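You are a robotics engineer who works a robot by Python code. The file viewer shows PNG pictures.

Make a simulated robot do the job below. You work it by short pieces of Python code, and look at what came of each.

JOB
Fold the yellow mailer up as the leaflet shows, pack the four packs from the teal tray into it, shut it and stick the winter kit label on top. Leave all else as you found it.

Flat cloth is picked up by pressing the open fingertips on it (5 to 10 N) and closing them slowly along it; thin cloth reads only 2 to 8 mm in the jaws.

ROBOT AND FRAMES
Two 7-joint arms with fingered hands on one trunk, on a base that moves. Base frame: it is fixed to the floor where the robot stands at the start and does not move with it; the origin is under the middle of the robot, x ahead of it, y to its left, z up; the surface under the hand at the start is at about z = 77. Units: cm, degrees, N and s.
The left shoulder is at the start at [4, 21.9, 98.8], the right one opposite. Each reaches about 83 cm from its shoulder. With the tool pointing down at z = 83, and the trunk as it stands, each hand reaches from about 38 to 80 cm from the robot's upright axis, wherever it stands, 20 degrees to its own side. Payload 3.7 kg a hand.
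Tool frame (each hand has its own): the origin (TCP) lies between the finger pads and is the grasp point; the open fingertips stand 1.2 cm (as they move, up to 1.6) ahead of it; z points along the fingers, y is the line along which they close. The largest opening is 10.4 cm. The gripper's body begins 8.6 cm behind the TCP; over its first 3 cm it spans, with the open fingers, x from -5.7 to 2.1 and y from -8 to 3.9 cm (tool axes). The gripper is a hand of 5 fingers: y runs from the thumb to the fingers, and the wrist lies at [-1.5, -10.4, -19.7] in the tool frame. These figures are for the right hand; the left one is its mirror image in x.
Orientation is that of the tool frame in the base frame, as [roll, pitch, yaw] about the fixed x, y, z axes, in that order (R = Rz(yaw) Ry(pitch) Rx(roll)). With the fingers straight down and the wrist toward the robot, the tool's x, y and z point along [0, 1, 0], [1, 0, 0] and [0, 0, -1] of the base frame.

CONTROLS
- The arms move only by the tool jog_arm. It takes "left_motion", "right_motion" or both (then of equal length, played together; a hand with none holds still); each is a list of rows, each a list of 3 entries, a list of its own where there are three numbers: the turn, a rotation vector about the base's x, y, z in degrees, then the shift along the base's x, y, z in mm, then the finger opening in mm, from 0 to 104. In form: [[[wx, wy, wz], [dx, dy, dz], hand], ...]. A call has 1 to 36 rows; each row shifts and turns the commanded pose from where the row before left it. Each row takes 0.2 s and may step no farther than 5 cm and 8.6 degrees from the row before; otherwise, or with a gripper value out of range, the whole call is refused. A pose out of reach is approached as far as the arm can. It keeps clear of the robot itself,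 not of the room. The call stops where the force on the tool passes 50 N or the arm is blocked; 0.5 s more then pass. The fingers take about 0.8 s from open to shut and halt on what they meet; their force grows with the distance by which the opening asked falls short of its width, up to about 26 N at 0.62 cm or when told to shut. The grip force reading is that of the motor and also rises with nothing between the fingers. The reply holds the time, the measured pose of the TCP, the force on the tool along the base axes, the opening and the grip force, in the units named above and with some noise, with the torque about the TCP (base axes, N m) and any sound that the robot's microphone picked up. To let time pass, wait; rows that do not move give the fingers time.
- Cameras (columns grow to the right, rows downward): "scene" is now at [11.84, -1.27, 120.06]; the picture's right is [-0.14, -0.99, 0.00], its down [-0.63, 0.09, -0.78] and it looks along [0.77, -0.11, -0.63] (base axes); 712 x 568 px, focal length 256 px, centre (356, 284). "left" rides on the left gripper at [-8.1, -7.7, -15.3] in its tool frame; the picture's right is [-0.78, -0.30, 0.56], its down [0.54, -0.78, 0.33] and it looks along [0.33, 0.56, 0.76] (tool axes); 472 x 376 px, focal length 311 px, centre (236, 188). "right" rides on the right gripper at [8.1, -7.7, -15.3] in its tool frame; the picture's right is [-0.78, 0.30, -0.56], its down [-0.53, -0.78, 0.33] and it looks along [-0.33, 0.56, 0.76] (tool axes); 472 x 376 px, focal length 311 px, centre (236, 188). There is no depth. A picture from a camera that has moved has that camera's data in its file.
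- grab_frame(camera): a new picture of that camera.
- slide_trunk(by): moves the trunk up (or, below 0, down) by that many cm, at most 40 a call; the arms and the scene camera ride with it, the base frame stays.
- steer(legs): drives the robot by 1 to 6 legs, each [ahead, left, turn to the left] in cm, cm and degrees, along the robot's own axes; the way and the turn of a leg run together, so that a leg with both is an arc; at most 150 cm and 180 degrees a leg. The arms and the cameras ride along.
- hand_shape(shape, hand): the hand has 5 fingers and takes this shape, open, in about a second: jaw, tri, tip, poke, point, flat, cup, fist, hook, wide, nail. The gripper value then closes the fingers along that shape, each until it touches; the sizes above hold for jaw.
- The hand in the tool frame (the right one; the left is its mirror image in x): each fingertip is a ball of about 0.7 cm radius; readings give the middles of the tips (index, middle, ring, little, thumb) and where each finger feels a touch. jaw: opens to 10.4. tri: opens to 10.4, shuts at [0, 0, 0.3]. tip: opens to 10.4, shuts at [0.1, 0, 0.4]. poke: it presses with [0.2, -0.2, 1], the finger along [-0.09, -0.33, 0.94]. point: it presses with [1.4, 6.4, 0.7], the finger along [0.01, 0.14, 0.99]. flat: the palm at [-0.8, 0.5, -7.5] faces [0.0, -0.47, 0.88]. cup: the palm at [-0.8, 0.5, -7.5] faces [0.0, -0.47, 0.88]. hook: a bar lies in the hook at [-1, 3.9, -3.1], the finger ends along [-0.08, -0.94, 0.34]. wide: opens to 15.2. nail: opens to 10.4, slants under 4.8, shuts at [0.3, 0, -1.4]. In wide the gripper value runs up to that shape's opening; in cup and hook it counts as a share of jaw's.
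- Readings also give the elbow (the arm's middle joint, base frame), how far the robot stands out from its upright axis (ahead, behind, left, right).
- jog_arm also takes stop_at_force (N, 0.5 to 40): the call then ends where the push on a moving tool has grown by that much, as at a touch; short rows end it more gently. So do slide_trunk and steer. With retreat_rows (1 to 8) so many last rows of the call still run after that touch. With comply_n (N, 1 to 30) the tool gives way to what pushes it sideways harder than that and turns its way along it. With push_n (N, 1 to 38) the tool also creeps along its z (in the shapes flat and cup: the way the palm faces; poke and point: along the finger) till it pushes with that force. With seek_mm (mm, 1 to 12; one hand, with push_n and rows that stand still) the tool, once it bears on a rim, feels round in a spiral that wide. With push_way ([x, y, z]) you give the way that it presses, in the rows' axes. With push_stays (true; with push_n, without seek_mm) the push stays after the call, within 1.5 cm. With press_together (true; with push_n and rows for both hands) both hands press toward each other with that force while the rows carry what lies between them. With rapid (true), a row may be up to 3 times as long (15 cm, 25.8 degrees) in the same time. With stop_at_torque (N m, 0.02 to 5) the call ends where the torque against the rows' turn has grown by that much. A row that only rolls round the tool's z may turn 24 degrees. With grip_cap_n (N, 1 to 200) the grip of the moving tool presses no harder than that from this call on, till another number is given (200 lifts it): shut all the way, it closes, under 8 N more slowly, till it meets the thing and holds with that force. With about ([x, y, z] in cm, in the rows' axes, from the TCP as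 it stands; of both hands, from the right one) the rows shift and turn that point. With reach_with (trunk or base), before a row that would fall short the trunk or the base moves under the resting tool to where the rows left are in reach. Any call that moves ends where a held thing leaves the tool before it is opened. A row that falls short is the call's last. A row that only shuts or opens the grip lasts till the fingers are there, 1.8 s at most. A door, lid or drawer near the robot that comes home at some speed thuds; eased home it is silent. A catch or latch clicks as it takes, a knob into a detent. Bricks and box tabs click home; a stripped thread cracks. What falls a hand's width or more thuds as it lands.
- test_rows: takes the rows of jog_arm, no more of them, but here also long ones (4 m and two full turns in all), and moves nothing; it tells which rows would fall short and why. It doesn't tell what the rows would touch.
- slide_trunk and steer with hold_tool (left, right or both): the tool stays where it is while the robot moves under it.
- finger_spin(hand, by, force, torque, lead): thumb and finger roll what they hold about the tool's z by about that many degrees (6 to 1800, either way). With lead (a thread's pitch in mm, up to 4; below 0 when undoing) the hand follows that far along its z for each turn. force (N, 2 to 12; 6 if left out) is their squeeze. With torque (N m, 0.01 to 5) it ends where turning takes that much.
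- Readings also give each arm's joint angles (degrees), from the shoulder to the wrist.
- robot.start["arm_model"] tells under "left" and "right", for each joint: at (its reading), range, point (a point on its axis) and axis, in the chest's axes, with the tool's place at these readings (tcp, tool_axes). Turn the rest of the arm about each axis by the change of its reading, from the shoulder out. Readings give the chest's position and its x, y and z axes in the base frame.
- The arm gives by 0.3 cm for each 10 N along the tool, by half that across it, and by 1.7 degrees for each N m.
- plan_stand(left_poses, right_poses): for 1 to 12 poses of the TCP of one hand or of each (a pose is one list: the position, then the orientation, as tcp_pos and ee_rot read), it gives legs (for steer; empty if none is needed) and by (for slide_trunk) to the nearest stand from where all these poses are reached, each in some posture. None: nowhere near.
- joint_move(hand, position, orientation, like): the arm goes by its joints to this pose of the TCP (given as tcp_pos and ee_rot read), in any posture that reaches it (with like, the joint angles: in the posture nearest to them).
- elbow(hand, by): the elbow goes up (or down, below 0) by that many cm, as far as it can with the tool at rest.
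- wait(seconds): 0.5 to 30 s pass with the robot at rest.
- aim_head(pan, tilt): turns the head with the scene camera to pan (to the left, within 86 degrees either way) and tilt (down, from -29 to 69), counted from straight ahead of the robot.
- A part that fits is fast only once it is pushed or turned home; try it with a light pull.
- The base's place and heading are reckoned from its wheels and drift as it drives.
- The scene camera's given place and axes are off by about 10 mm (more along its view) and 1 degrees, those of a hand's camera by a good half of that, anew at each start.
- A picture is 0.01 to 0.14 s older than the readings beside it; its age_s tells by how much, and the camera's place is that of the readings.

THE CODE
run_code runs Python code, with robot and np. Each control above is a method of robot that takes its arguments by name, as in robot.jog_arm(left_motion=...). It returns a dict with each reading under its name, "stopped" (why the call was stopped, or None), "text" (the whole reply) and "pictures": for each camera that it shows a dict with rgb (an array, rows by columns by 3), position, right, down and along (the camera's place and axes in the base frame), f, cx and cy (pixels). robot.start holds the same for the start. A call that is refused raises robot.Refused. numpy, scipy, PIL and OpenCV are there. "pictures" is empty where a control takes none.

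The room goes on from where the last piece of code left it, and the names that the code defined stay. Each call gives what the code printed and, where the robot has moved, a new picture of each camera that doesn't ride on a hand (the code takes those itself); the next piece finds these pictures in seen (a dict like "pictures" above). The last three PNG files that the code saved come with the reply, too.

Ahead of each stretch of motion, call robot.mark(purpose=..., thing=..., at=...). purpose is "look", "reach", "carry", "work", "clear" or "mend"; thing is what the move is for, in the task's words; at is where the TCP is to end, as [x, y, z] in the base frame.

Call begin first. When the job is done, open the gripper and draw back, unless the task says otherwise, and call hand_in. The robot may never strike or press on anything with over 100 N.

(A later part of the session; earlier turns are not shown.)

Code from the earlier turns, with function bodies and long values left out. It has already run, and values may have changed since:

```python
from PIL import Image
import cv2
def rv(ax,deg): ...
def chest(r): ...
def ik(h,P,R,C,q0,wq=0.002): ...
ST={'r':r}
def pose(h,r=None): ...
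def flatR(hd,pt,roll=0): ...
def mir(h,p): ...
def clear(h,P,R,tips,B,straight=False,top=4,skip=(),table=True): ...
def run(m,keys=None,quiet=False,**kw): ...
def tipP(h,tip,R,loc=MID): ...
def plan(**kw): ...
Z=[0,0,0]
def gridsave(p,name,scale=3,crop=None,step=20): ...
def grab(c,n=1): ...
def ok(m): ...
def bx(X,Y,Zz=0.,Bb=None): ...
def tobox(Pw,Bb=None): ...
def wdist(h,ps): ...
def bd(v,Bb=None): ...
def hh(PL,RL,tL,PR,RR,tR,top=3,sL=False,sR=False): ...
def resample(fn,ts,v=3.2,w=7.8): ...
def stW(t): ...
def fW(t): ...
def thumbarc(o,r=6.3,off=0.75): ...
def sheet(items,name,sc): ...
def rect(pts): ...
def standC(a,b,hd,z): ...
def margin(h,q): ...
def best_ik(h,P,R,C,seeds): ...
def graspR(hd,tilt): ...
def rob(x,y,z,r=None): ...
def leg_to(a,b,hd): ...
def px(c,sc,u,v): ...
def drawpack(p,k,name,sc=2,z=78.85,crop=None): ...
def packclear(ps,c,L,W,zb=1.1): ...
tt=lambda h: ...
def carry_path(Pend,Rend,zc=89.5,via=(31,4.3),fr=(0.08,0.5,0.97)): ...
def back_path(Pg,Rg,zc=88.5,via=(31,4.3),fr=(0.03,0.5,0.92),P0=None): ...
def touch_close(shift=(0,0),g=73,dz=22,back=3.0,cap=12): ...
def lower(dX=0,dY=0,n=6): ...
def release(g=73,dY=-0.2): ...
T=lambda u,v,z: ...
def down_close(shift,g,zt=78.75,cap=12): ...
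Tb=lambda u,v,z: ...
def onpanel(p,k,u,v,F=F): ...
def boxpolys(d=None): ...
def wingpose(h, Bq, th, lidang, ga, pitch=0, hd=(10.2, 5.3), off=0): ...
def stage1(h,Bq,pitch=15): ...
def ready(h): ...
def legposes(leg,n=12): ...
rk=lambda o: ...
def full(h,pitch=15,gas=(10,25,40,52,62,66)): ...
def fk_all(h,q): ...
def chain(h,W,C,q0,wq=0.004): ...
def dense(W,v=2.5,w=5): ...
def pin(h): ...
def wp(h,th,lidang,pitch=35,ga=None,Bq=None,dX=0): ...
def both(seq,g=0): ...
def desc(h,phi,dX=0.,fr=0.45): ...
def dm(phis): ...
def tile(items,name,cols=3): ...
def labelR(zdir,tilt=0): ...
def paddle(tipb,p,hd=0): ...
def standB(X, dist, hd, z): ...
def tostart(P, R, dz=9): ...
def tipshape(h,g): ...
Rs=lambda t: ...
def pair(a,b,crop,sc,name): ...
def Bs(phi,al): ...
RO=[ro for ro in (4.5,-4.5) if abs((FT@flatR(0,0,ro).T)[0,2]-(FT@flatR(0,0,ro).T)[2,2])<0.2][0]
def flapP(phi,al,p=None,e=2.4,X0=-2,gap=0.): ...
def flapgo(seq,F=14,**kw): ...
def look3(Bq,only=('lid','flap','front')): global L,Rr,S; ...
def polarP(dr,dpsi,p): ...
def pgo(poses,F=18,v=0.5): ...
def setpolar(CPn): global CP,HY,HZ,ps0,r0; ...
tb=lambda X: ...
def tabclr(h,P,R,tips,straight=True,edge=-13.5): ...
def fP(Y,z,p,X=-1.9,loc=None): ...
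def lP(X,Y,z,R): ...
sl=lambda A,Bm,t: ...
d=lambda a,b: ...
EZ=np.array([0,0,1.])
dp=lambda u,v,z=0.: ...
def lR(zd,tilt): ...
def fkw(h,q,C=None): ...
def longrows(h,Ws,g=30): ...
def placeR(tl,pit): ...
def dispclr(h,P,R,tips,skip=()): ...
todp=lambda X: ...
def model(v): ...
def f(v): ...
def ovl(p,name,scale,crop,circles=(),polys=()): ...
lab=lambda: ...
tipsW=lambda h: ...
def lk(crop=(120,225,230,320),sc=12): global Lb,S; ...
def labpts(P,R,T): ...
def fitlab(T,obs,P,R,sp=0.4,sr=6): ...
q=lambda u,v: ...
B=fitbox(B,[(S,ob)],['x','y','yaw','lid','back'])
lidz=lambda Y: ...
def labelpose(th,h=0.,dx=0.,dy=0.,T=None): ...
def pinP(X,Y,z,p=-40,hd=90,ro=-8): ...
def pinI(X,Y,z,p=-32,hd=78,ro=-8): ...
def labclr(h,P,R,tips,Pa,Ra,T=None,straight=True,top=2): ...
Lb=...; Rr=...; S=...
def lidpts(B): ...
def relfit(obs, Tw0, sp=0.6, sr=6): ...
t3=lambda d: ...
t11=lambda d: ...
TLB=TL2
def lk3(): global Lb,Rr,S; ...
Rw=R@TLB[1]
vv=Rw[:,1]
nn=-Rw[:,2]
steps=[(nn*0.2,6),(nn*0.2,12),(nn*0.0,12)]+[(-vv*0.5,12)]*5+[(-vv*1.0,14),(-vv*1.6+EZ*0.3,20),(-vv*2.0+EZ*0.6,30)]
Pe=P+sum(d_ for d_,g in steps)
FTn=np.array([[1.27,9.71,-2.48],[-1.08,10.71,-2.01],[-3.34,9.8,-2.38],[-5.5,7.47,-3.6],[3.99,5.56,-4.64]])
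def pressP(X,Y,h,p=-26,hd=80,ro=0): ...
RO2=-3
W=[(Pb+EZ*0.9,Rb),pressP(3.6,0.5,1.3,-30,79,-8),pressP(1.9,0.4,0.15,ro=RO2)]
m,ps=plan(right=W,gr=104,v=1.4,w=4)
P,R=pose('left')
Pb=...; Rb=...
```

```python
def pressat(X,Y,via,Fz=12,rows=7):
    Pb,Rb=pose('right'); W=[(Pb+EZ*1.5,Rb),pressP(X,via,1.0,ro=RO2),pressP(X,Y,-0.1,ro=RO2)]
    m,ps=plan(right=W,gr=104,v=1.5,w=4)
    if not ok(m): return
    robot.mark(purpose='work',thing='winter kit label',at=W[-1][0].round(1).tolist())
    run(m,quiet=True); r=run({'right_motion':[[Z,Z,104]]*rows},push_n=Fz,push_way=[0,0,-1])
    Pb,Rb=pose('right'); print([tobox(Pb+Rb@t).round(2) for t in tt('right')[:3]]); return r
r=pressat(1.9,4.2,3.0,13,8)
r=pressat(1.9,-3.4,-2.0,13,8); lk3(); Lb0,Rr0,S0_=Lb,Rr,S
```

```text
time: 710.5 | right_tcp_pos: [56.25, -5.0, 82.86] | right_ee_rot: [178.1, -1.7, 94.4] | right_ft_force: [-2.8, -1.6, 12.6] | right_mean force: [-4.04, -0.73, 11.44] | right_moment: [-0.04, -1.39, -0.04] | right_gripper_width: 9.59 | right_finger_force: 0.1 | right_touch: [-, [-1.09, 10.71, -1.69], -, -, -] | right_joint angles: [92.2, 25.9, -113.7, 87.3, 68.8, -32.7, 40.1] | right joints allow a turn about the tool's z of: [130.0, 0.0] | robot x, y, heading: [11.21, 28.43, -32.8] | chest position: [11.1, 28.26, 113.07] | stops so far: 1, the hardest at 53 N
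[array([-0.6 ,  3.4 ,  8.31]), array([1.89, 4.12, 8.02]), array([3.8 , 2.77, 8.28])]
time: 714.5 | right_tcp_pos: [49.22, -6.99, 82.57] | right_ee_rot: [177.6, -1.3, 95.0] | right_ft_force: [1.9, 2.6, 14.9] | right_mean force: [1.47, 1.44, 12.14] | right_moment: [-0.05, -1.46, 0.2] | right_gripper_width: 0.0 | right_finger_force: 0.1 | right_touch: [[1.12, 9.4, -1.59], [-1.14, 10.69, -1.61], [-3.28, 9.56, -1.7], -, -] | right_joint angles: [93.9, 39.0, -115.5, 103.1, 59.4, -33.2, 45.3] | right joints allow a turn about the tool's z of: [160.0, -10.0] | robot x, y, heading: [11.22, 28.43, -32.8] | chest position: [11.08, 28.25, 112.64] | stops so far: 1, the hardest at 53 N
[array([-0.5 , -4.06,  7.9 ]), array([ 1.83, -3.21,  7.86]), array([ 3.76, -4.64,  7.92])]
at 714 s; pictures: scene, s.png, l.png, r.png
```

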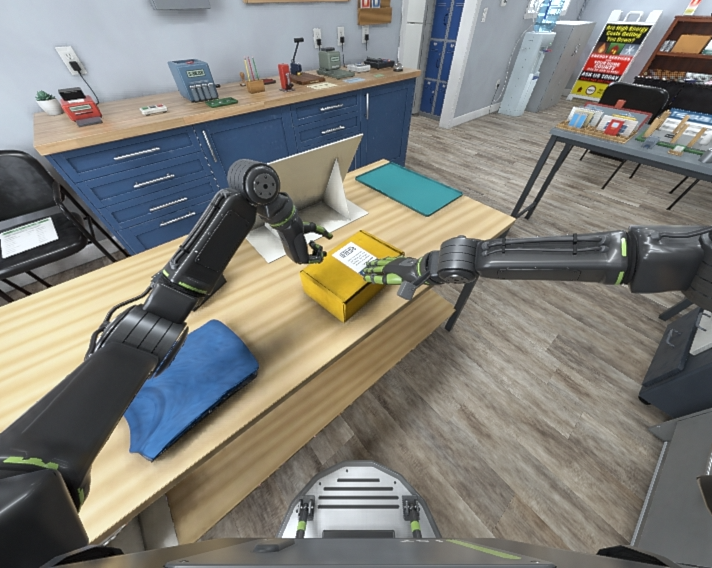

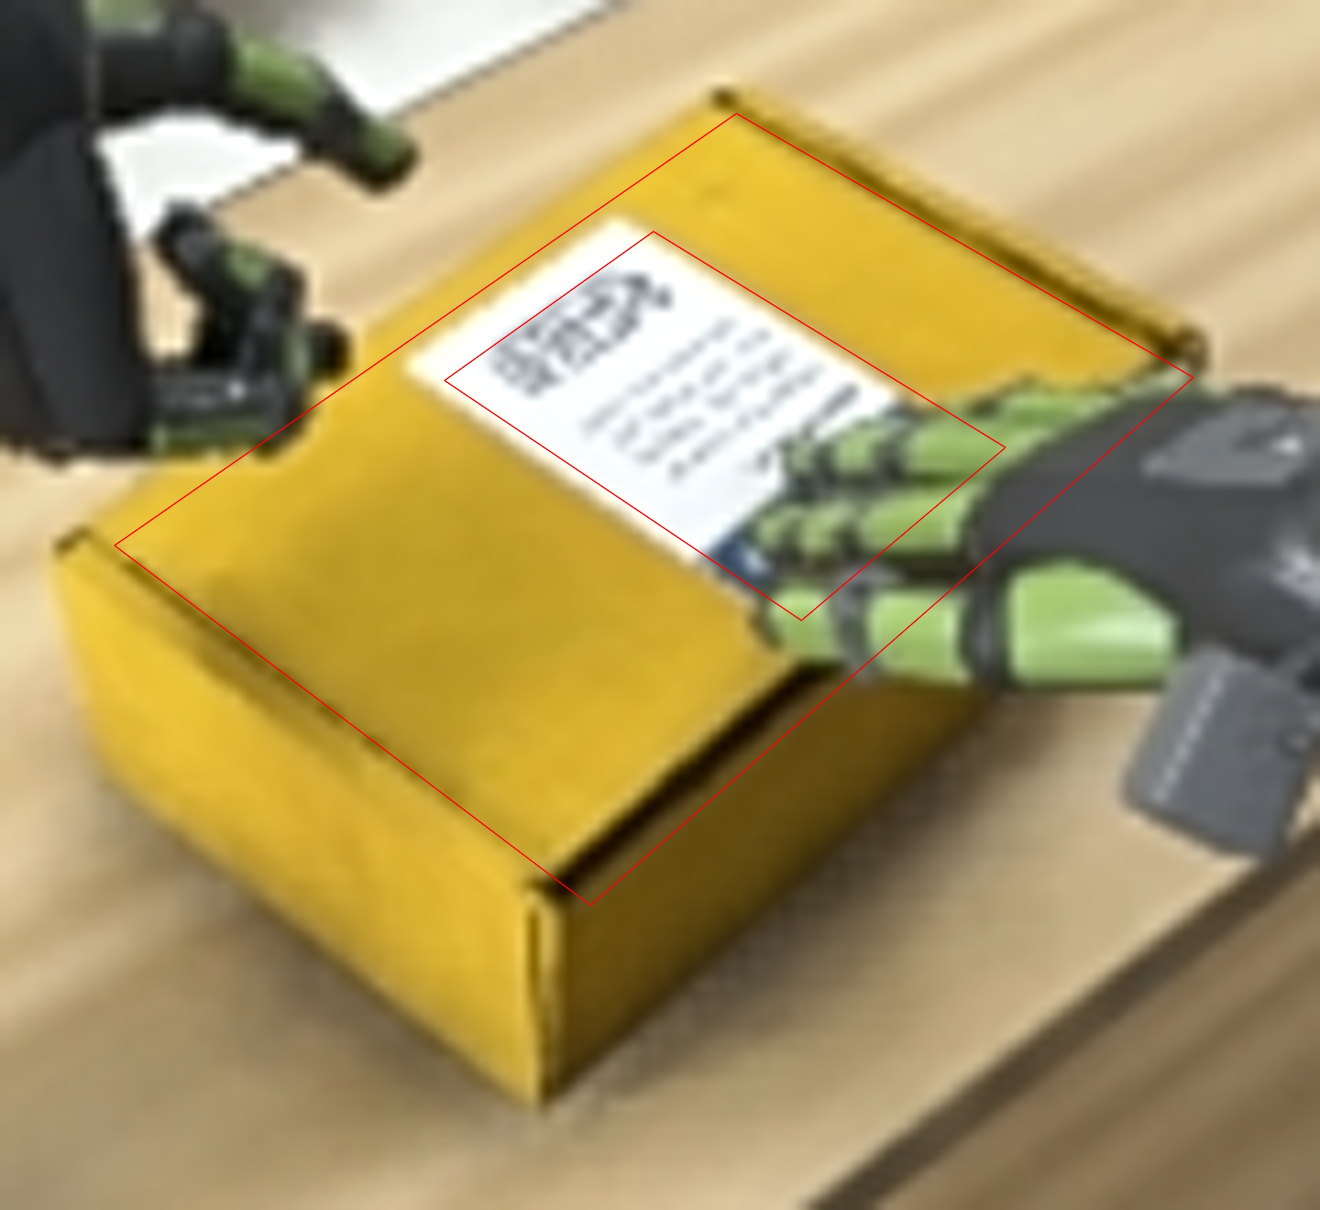

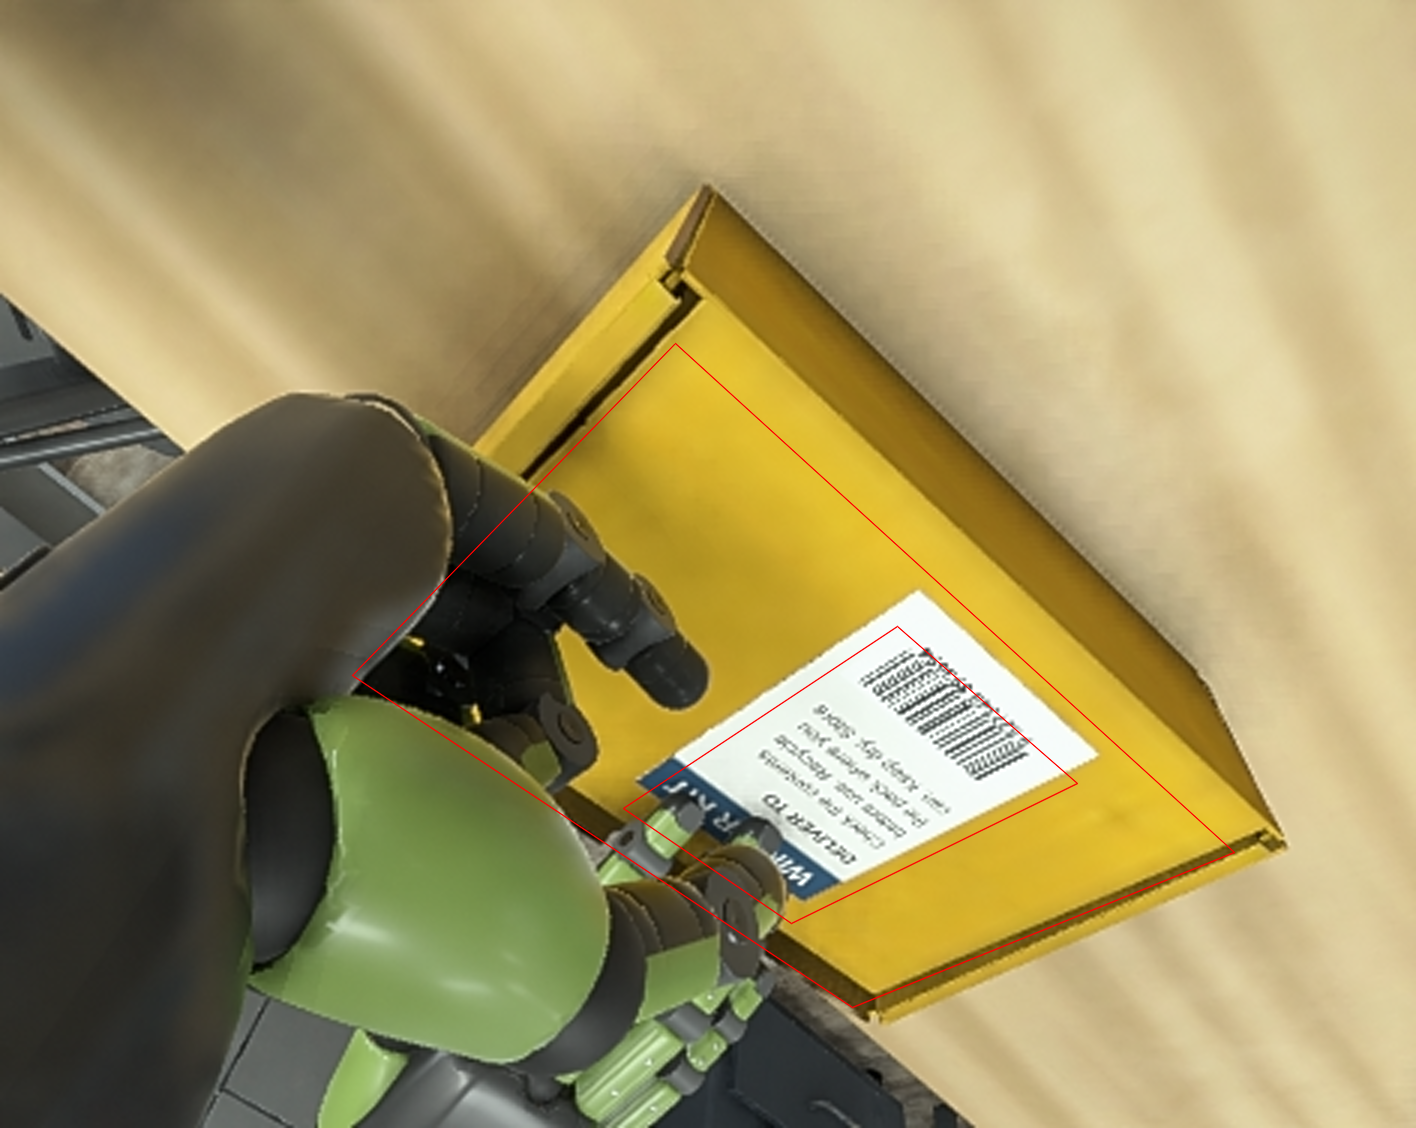

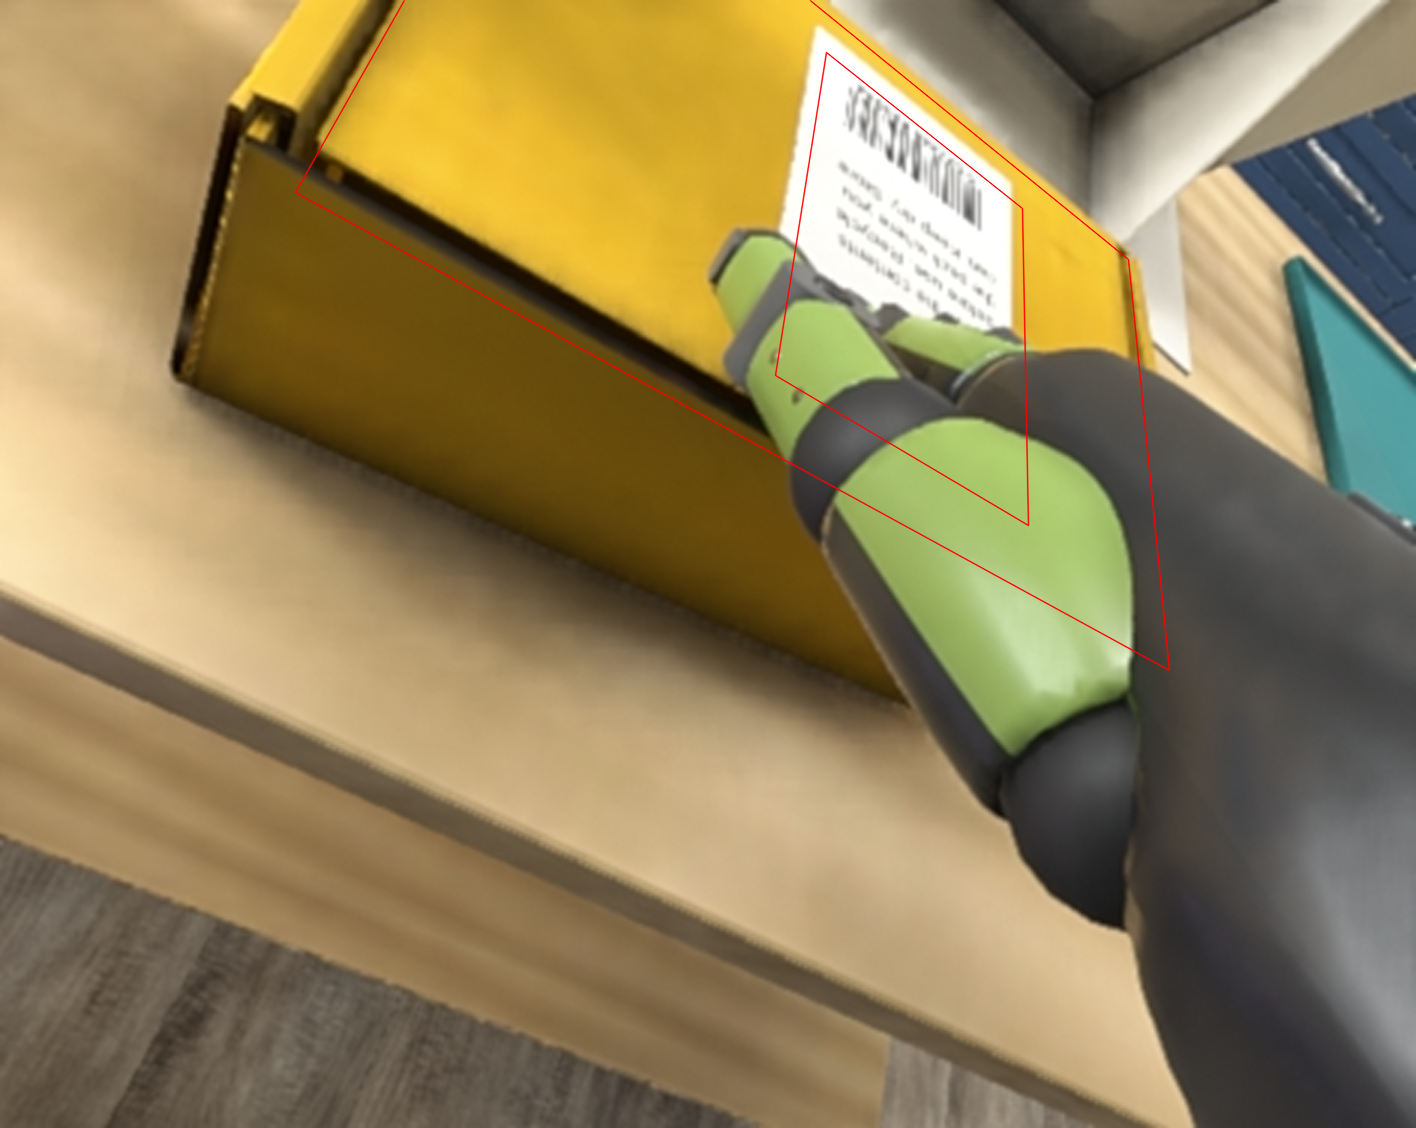

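```python
Pb,Rb=pose('right'); d_=bd([1,0,0.])*2.0
robot.mark(purpose='work',thing='winter kit label',at=(Pb+d_*0.5+[0,0,0.5]).round(1).tolist())
rows=[[Z,Z,104]]*8+[[Z,d_.round(2).tolist(),104]]*5+[[Z,Z,104]]
r=run({'right_motion':rows},push_n=1.5,push_way=[0,0,-1]); Pb,Rb=pose('right'); print([tobox(Pb+Rb@t).round(2) for t in tt('right')[:3]])
S=grab('scene',3); Lb=grab('left',3)
a=np.asarray(Lb0['rgb']).astype(np.uint8)[50:350,170:440]; b=np.asarray(Lb['rgb']).astype(np.uint8)[50:350,170:440]
Image.fromarray(cv2.resize(np.hstack([a,b]),None,fx=3,fy=3,interpolation=cv2.INTER_CUBIC)).save('l.png')
Image.fromarray(cv2.resize(cv2.absdiff(a,b),None,fx=4,fy=4,interpolation=cv2.INTER_CUBIC)).save('d.png')
```

```text
time: 717.8 | right_tcp_pos: [48.85, -7.97, 83.65] | right_ee_rot: [-179.5, -1.3, 94.5] | right_ft_force: [-0.3, 1.5, 2.1] | right_moment: [0.0, -0.22, 0.08] | right_gripper_width: 0.0 | right_finger_force: 0.2 | right_touch: [-, [-1.14, 10.4, -1.06], -, -, -] | right_joint angles: [96.6, 39.0, -115.9, 102.1, 67.3, -35.5, 39.8] | right joints allow a turn about the tool's z of: [160.0, -10.0] | robot x, y, heading: [11.21, 28.43, -32.8] | chest position: [11.25, 28.14, 112.64] | stops so far: 1, the hardest at 53 N
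[array([ 0.3 , -4.7 ,  8.49]), array([ 2.81, -4.12,  7.96]), array([ 4.8 , -4.95,  8.7 ])]
at 718 s; pictures: scene, l.png, d.png
```

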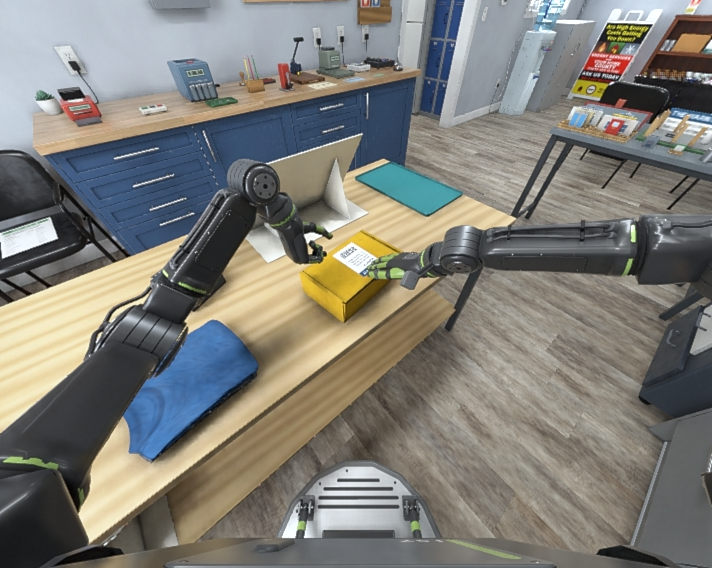

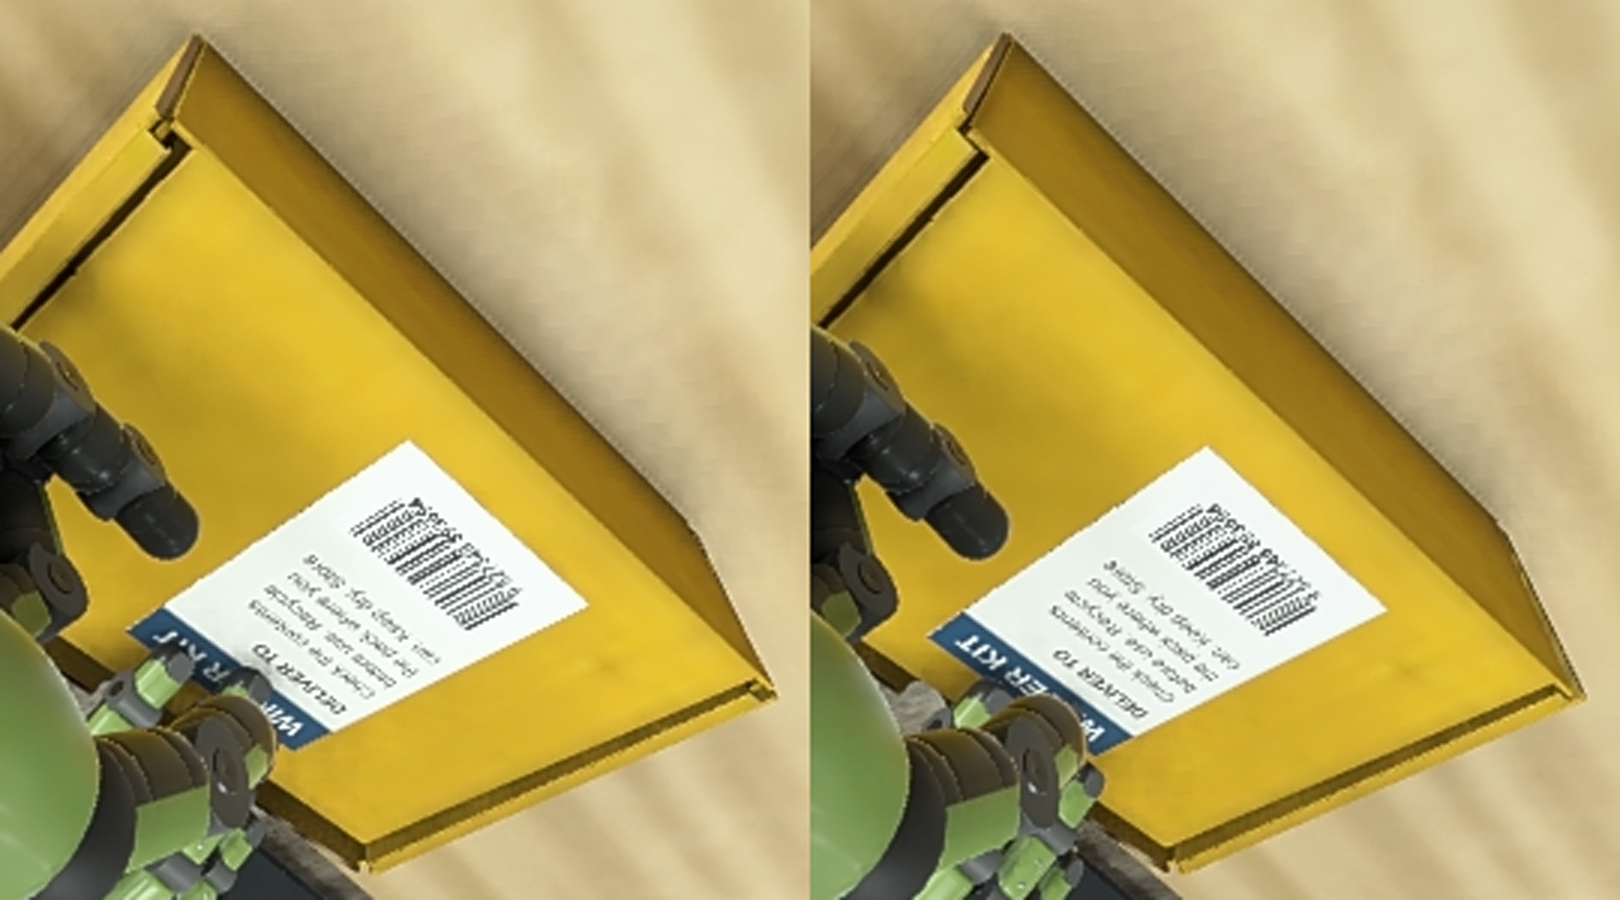

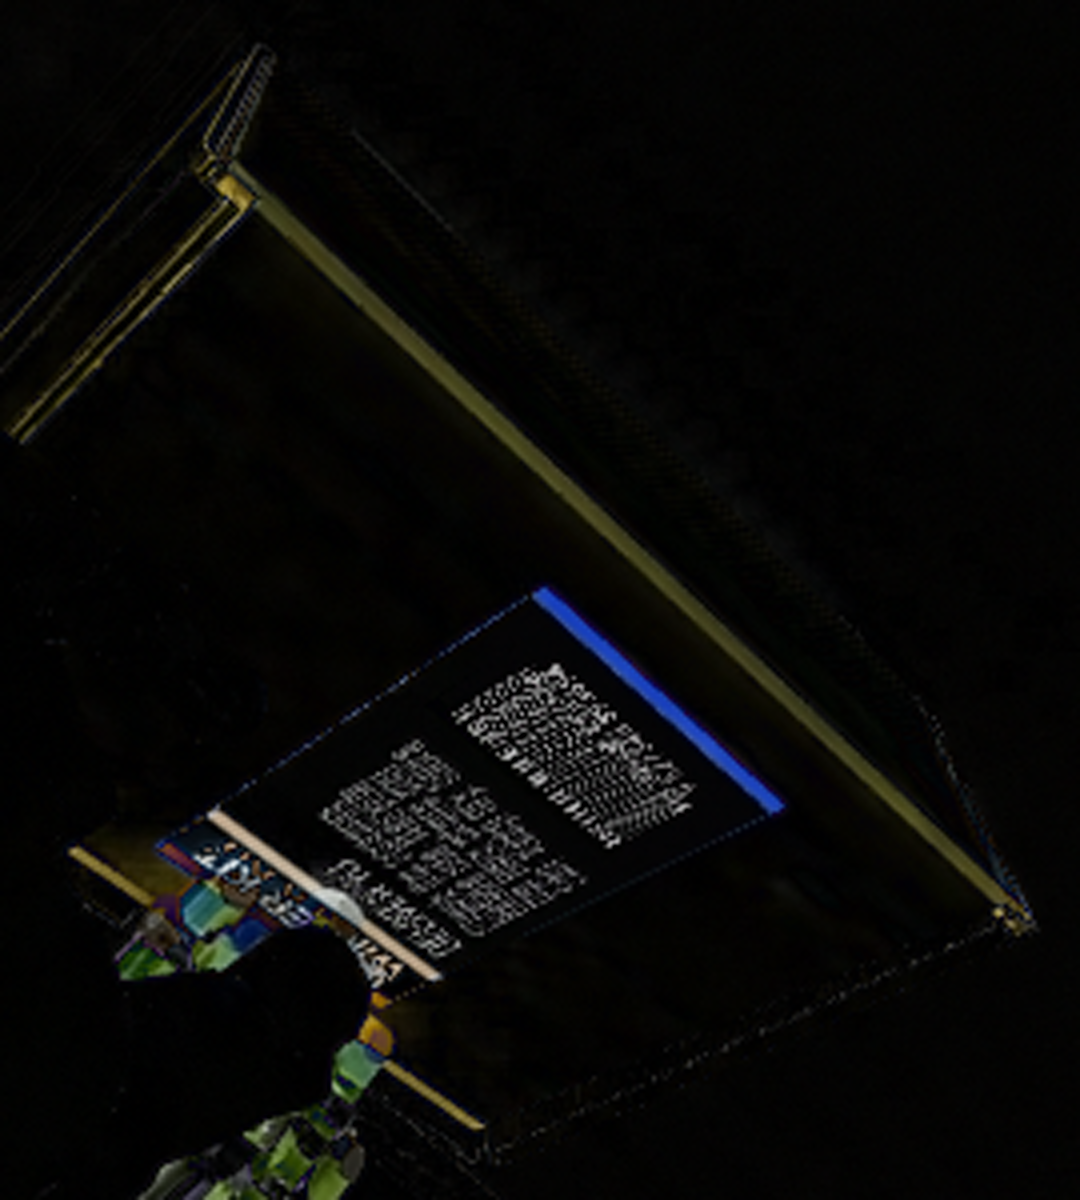

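```python
P,R=pose('left'); Pb,Rb=pose('right')
Rl2=rv(bd([0,1,0.]),-14)@rv(EZ,-4)@R
Wl=[(P+bd([-4,-0.5,4.]),sl(R,Rl2,0.3)),(P+bd([-15,-2,11.]),Rl2)]
Rr2=flatR(B['yaw']+78,-10,RO)
Wr=[(Pb+bd([0,-0.5,3.5]),Rb),(Pb+bd([1.,-6,10.]),sl(Rb,Rr2,0.6)),(Pb+bd([2,-13,13.]),Rr2)]
m,ps=plan(left=Wl,right=Wr,gl=[30,70,104,104],gr=104,v=2.6,w=5); print(len(ps['left']),wdist('left',ps['left']),wdist('right',ps['right']))
print([clear('left',*a,tipshape('left',row[2]),B,top=1,table=False)[0][0] for a,row in zip(ps['left'],m['left_motion'])],[clear('right',*b,FTn,B,True,1,table=False)[0][0] for b in ps['right']])
print([tobox(a+b@mir('left',[8.7,-9.1,-17.6])).round().tolist() for a,b in ps['left'][::2]])
if ok(m):
    robot.mark(purpose='clear',thing='yellow mailer',at=Wr[-1][0].round(1).tolist())
    r=run(m); S=grab('scene',3); Lb=grab('left',3); Rr=grab('right',3)
    gridsave(S,'s.png',10,(290,215,420,335)); gridsave(Lb,'l.png',3); gridsave(Rr,'r.png',3)
```

```text
8 [47. 45. 43. 41. 40. 38. 36. 35.] [41. 40. 38. 36. 34. 33. 32. 30.]
[5.6, 6.6, 7.7, 8.6, 9.9, 11.6, 13.5, 15.5] [2.6, 5.2, 7.8, 10.0, 12.2, 14.3, 16.5, 18.7]
[[-17.0, 16.0, 32.0], [-21.0, 16.0, 35.0], [-25.0, 15.0, 37.0], [-30.0, 15.0, 39.0]]
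NOT IN REACH left hand would fall short: row 6, 7 (row 6: joint 6, 7 at its end (1 is at the shoulder); short by 1.3 cm and 1.0 degrees; another posture of the arm reaches the last pose; with reach_with the robot looks for a place from which the rows are in reach)
left fingertips at the last pose, as now bent (base frame): [[59.0, 16.5, 101.3], [58.1, 20.6, 105.3], [56.5, 21.3, 105.9], [55.4, 21.8, 106.2], [59
at 718 s; pictures: scene
```

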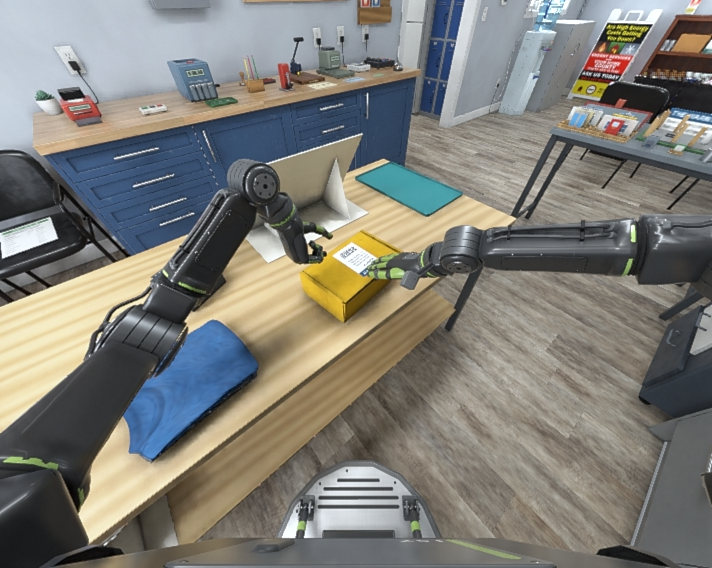

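```python
C=chest(ST['r']); qn=np.array(ST['r']['left_joint angles'])
Pe=P+bd([-15,0,10.]); Rl2=rv(bd([1,0,0.]),-8)@rv(bd([0,1,0.]),-30)@rv(EZ,-12)@R
print(ik('left',Pe,Rl2,C,qn,0.004)[0].round())
Wl=[(P+bd([-4,0,4.]),sl(R,Rl2,0.35)),(Pe,Rl2)]
m,ps=plan(left=Wl,right=Wr,gl=[30,70,104,104],gr=104,v=2.4,w=4.5); print(len(ps['left']),wdist('left',ps['left']))
print([clear('left',*a,tipshape('left',row[2]),B,top=1,table=False)[0][0] for a,row in zip(ps['left'],m['left_motion'])])
print([tobox(a+b@mir('left',[8.7,-9.1,-17.6])).round().tolist() for a,b in ps['left'][::2]])
if ok(m):
    robot.mark(purpose='clear',thing='yellow mailer',at=Wr[-1][0].round(1).tolist())
    r=run(m); S=grab('scene',3); Lb=grab('left',3); Rr=grab('right',3)
    gridsave(S,'s.png',10,(290,215,420,335)); gridsave(Lb,'l.png',3); gridsave(Rr,'r.png',3)
```

```text
[ 31.  33.   3. 114.  82. -97. 156.]
9 [47. 45. 43. 42. 41. 39. 38. 37. 36.]
[5.2, 6.1, 6.7, 7.6, 8.3, 9.2, 10.5, 12.0, 13.6]
[[-17.0, 16.0, 32.0], [-21.0, 17.0, 33.0], [-25.0, 18.0, 34.0], [-30.0, 18.0, 34.0], [-34.0, 19.0, 34.0]]
time: 720.7 | left_tcp_pos: [60.87, 16.74, 102.52] | left_ee_rot: [-89.6, -3.1, 174.7] | left_ft_force: [-0.4, -0.1, -0.5] | left_moment: [0.02, 0.0, -0.01] | left_gripper_width: 10.42 | left_finger_force: 0.2 | left_joint angles: [29.8, 41.1, -3.1, 115.3, 86.4, -87.9, 157.7] | right_tcp_pos: [36.85, -13.23, 96.86] | right_ee_rot: [162.7, -4.5, 92.2] | right_ft_force: [0.6, 0.3, -0.5] | right_moment: [-0.03, -0.03, 0.0] | right_gripper_width: 0.0 | right_finger_force: 0.0 | right_joint angles: [108.6, 78.5, -111.5, 127.7, 75.3, -32.0, 24.7] | left joints allow a turn about the tool's z of: [360.0, -70.0] | right joints allow a turn about the tool's z of: [130.0, 0.0] | robot x, y, heading: [11.21, 28.43, -32.8] |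 chest position: [11.15, 28.24, 113.0] | stops so far: 1, the hardest at 53 N
at 721 s; pictures: scene, s.png, l.png, r.png
```

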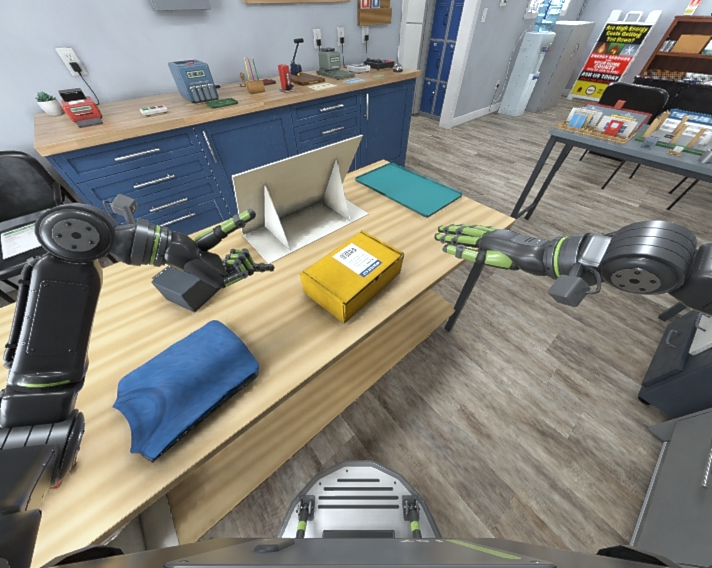

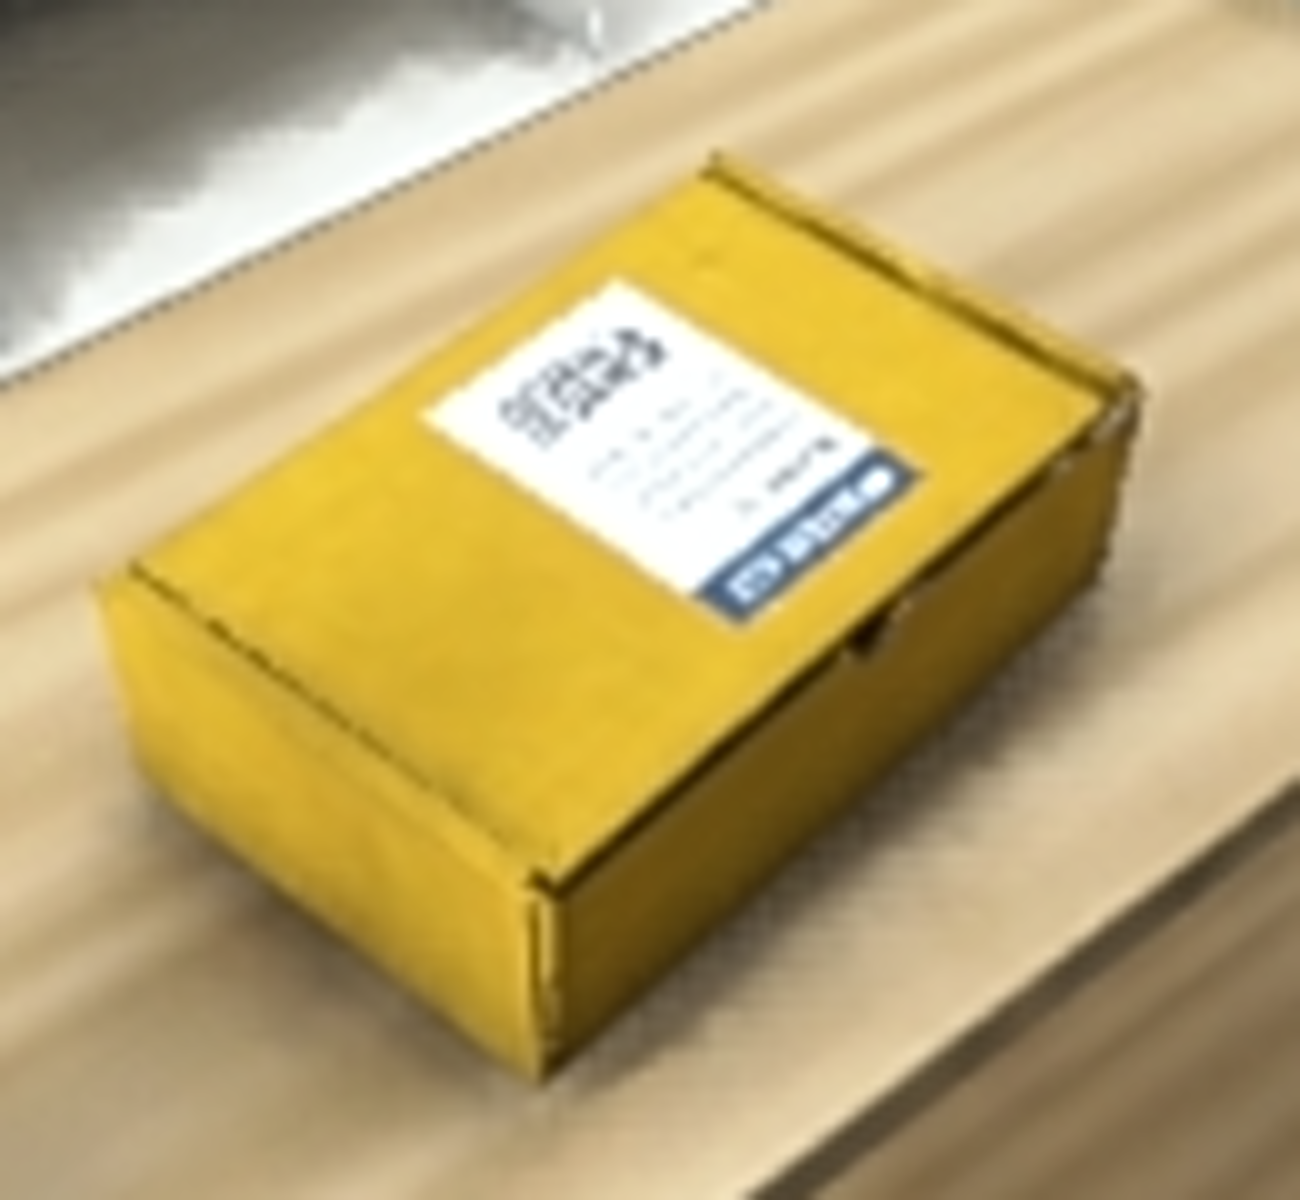

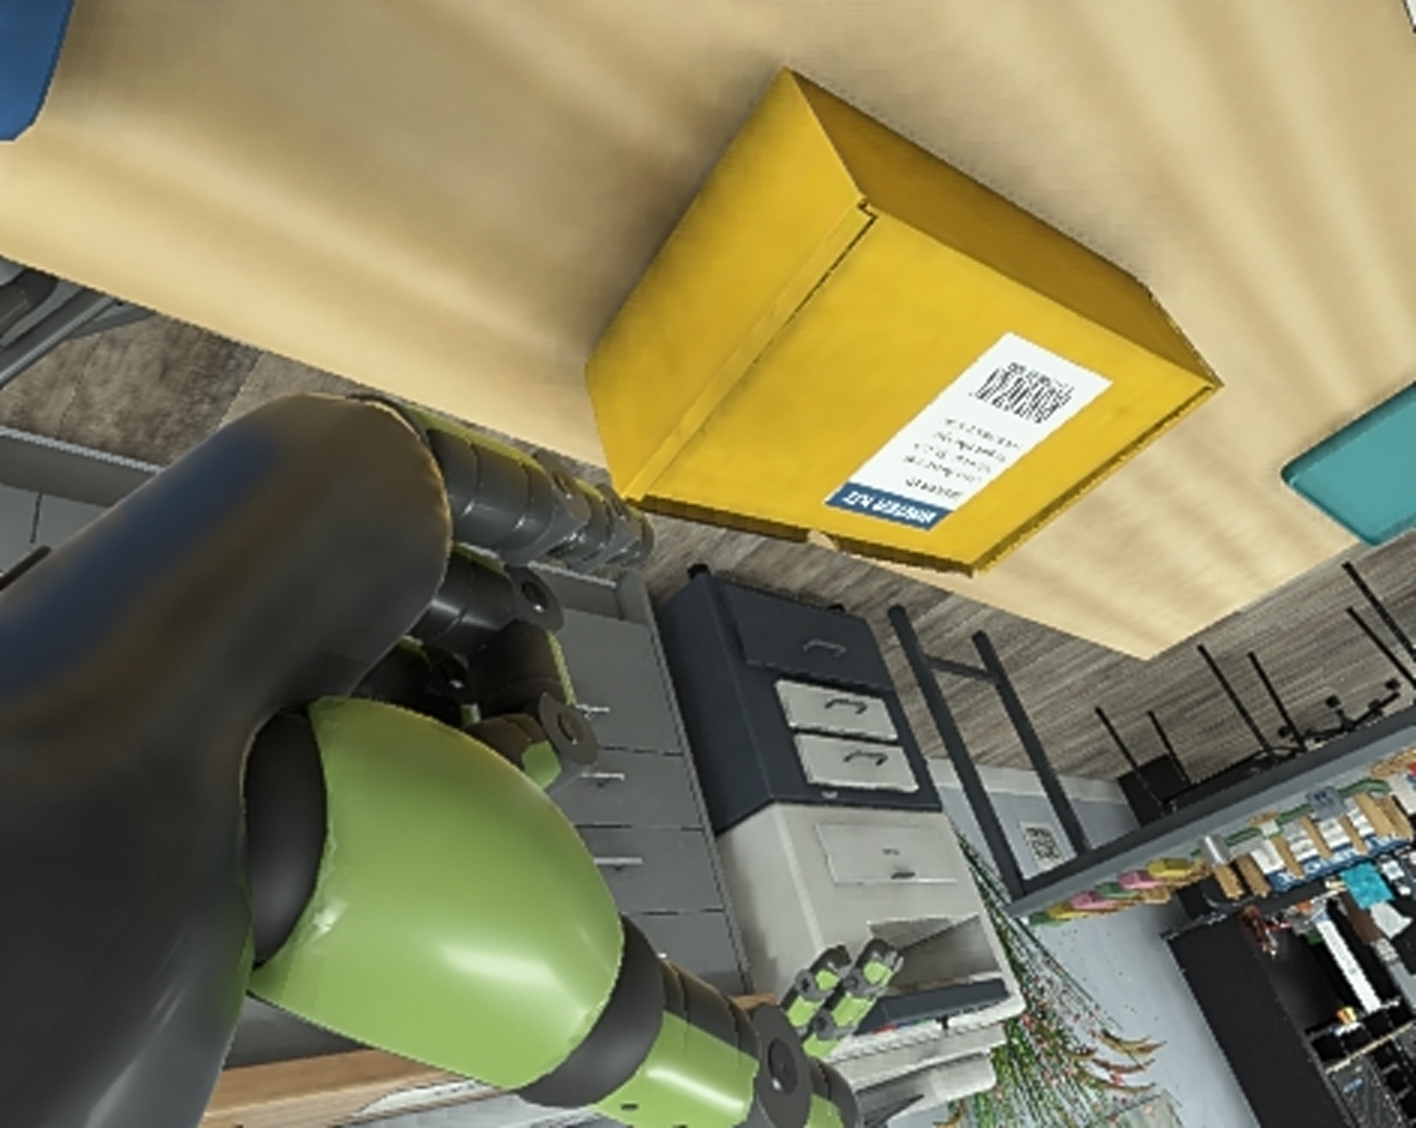

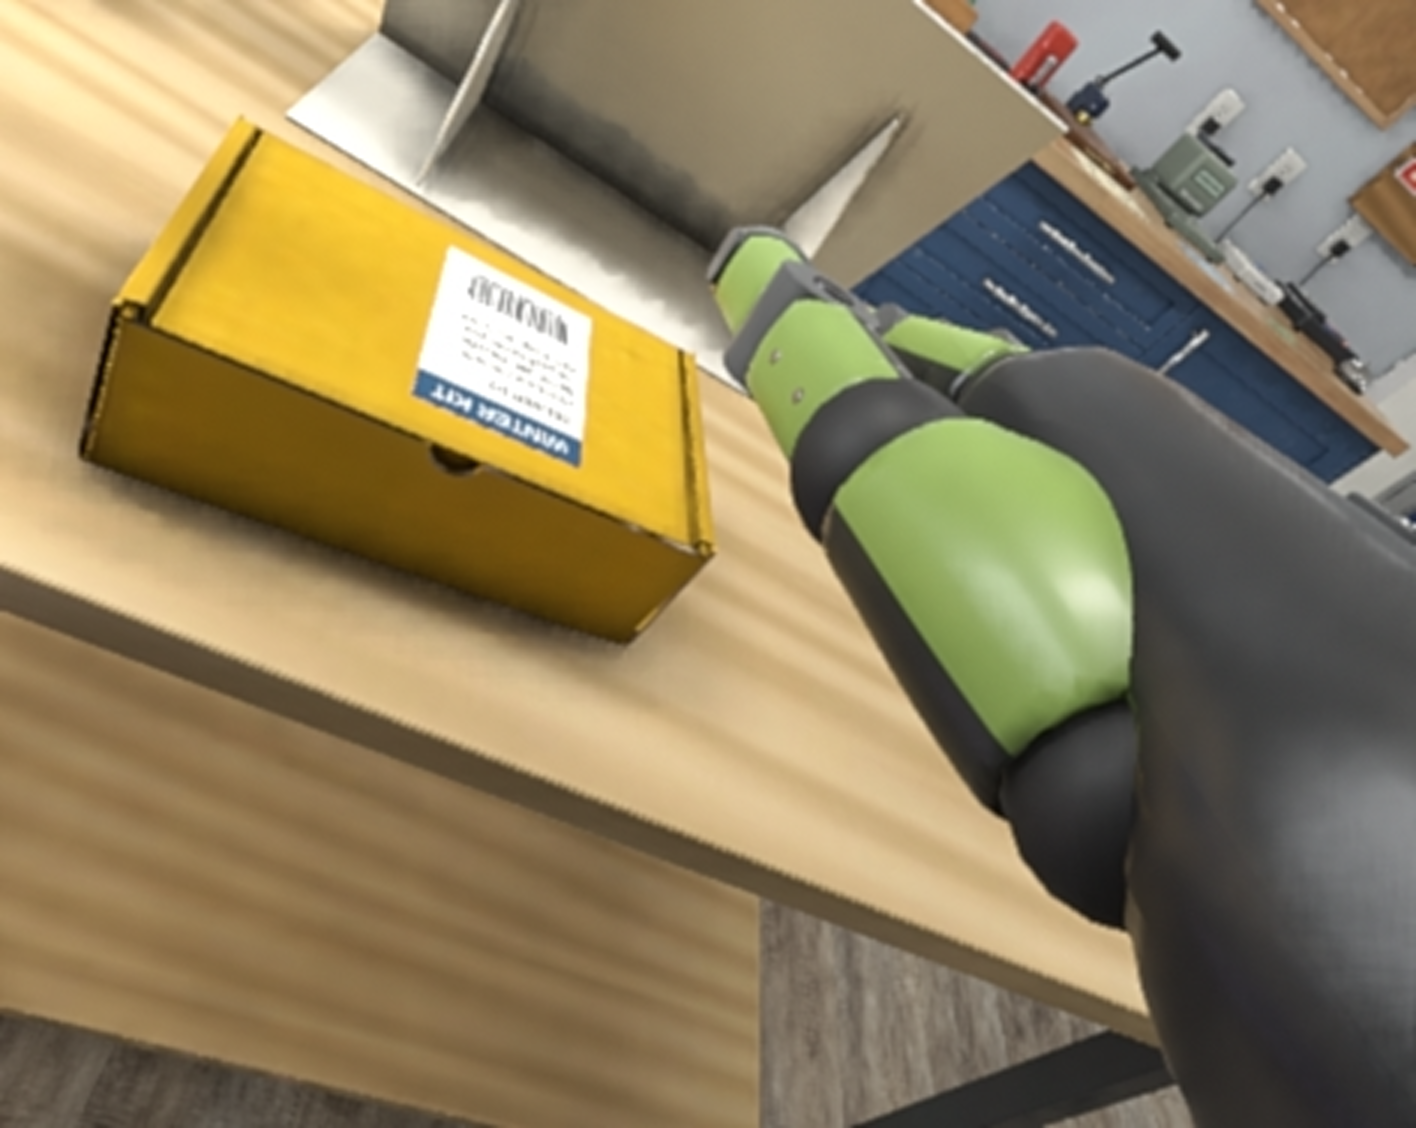

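```python
import time
print('left elbow',tobox(np.array(ST['r']['left_elbow'])).round(1),'right elbow',tobox(np.array(ST['r']['right_elbow'])).round(1))
Hm=cv2.getPerspectiveTransform(np.float32([(128,566),(703,172),(1103,400),(553,878)]),np.float32([(-11.05,7.4),(11.05,7.4),(11.05,-7.6),(-11.05,-7.6)]))
lc=cv2.perspectiveTransform(np.float32([[(420,413),(617,277),(925,473),(738,624)]]),Hm)[0]; print(lc.round(2),'centre',lc.mean(0).round(2),'turn',np.degrees(np.arctan2(*((lc[0]+lc[1]-lc[2]-lc[3])))).round(1))
R1=Rr; time.sleep(2.5); R2_=grab('right',3); S=grab('scene',3)
print('change',np.abs(np.asarray(R1['rgb'],float)-np.asarray(R2_['rgb'],float))[30:220,20:240].mean().round(2))
gridsave(S,'s.png',2)
```

```text
left elbow [-60.7   2.4  16.1] right elbow [ -0.8 -72.4  37.6]
[[-2.09  6.03]
 [ 5.72  5.98]
 [ 5.39 -5.69]
 [-2.15 -5.55]] centre [1.72 0.19] turn 1.0
change 10.12
at 721 s; pictures: s.png
```

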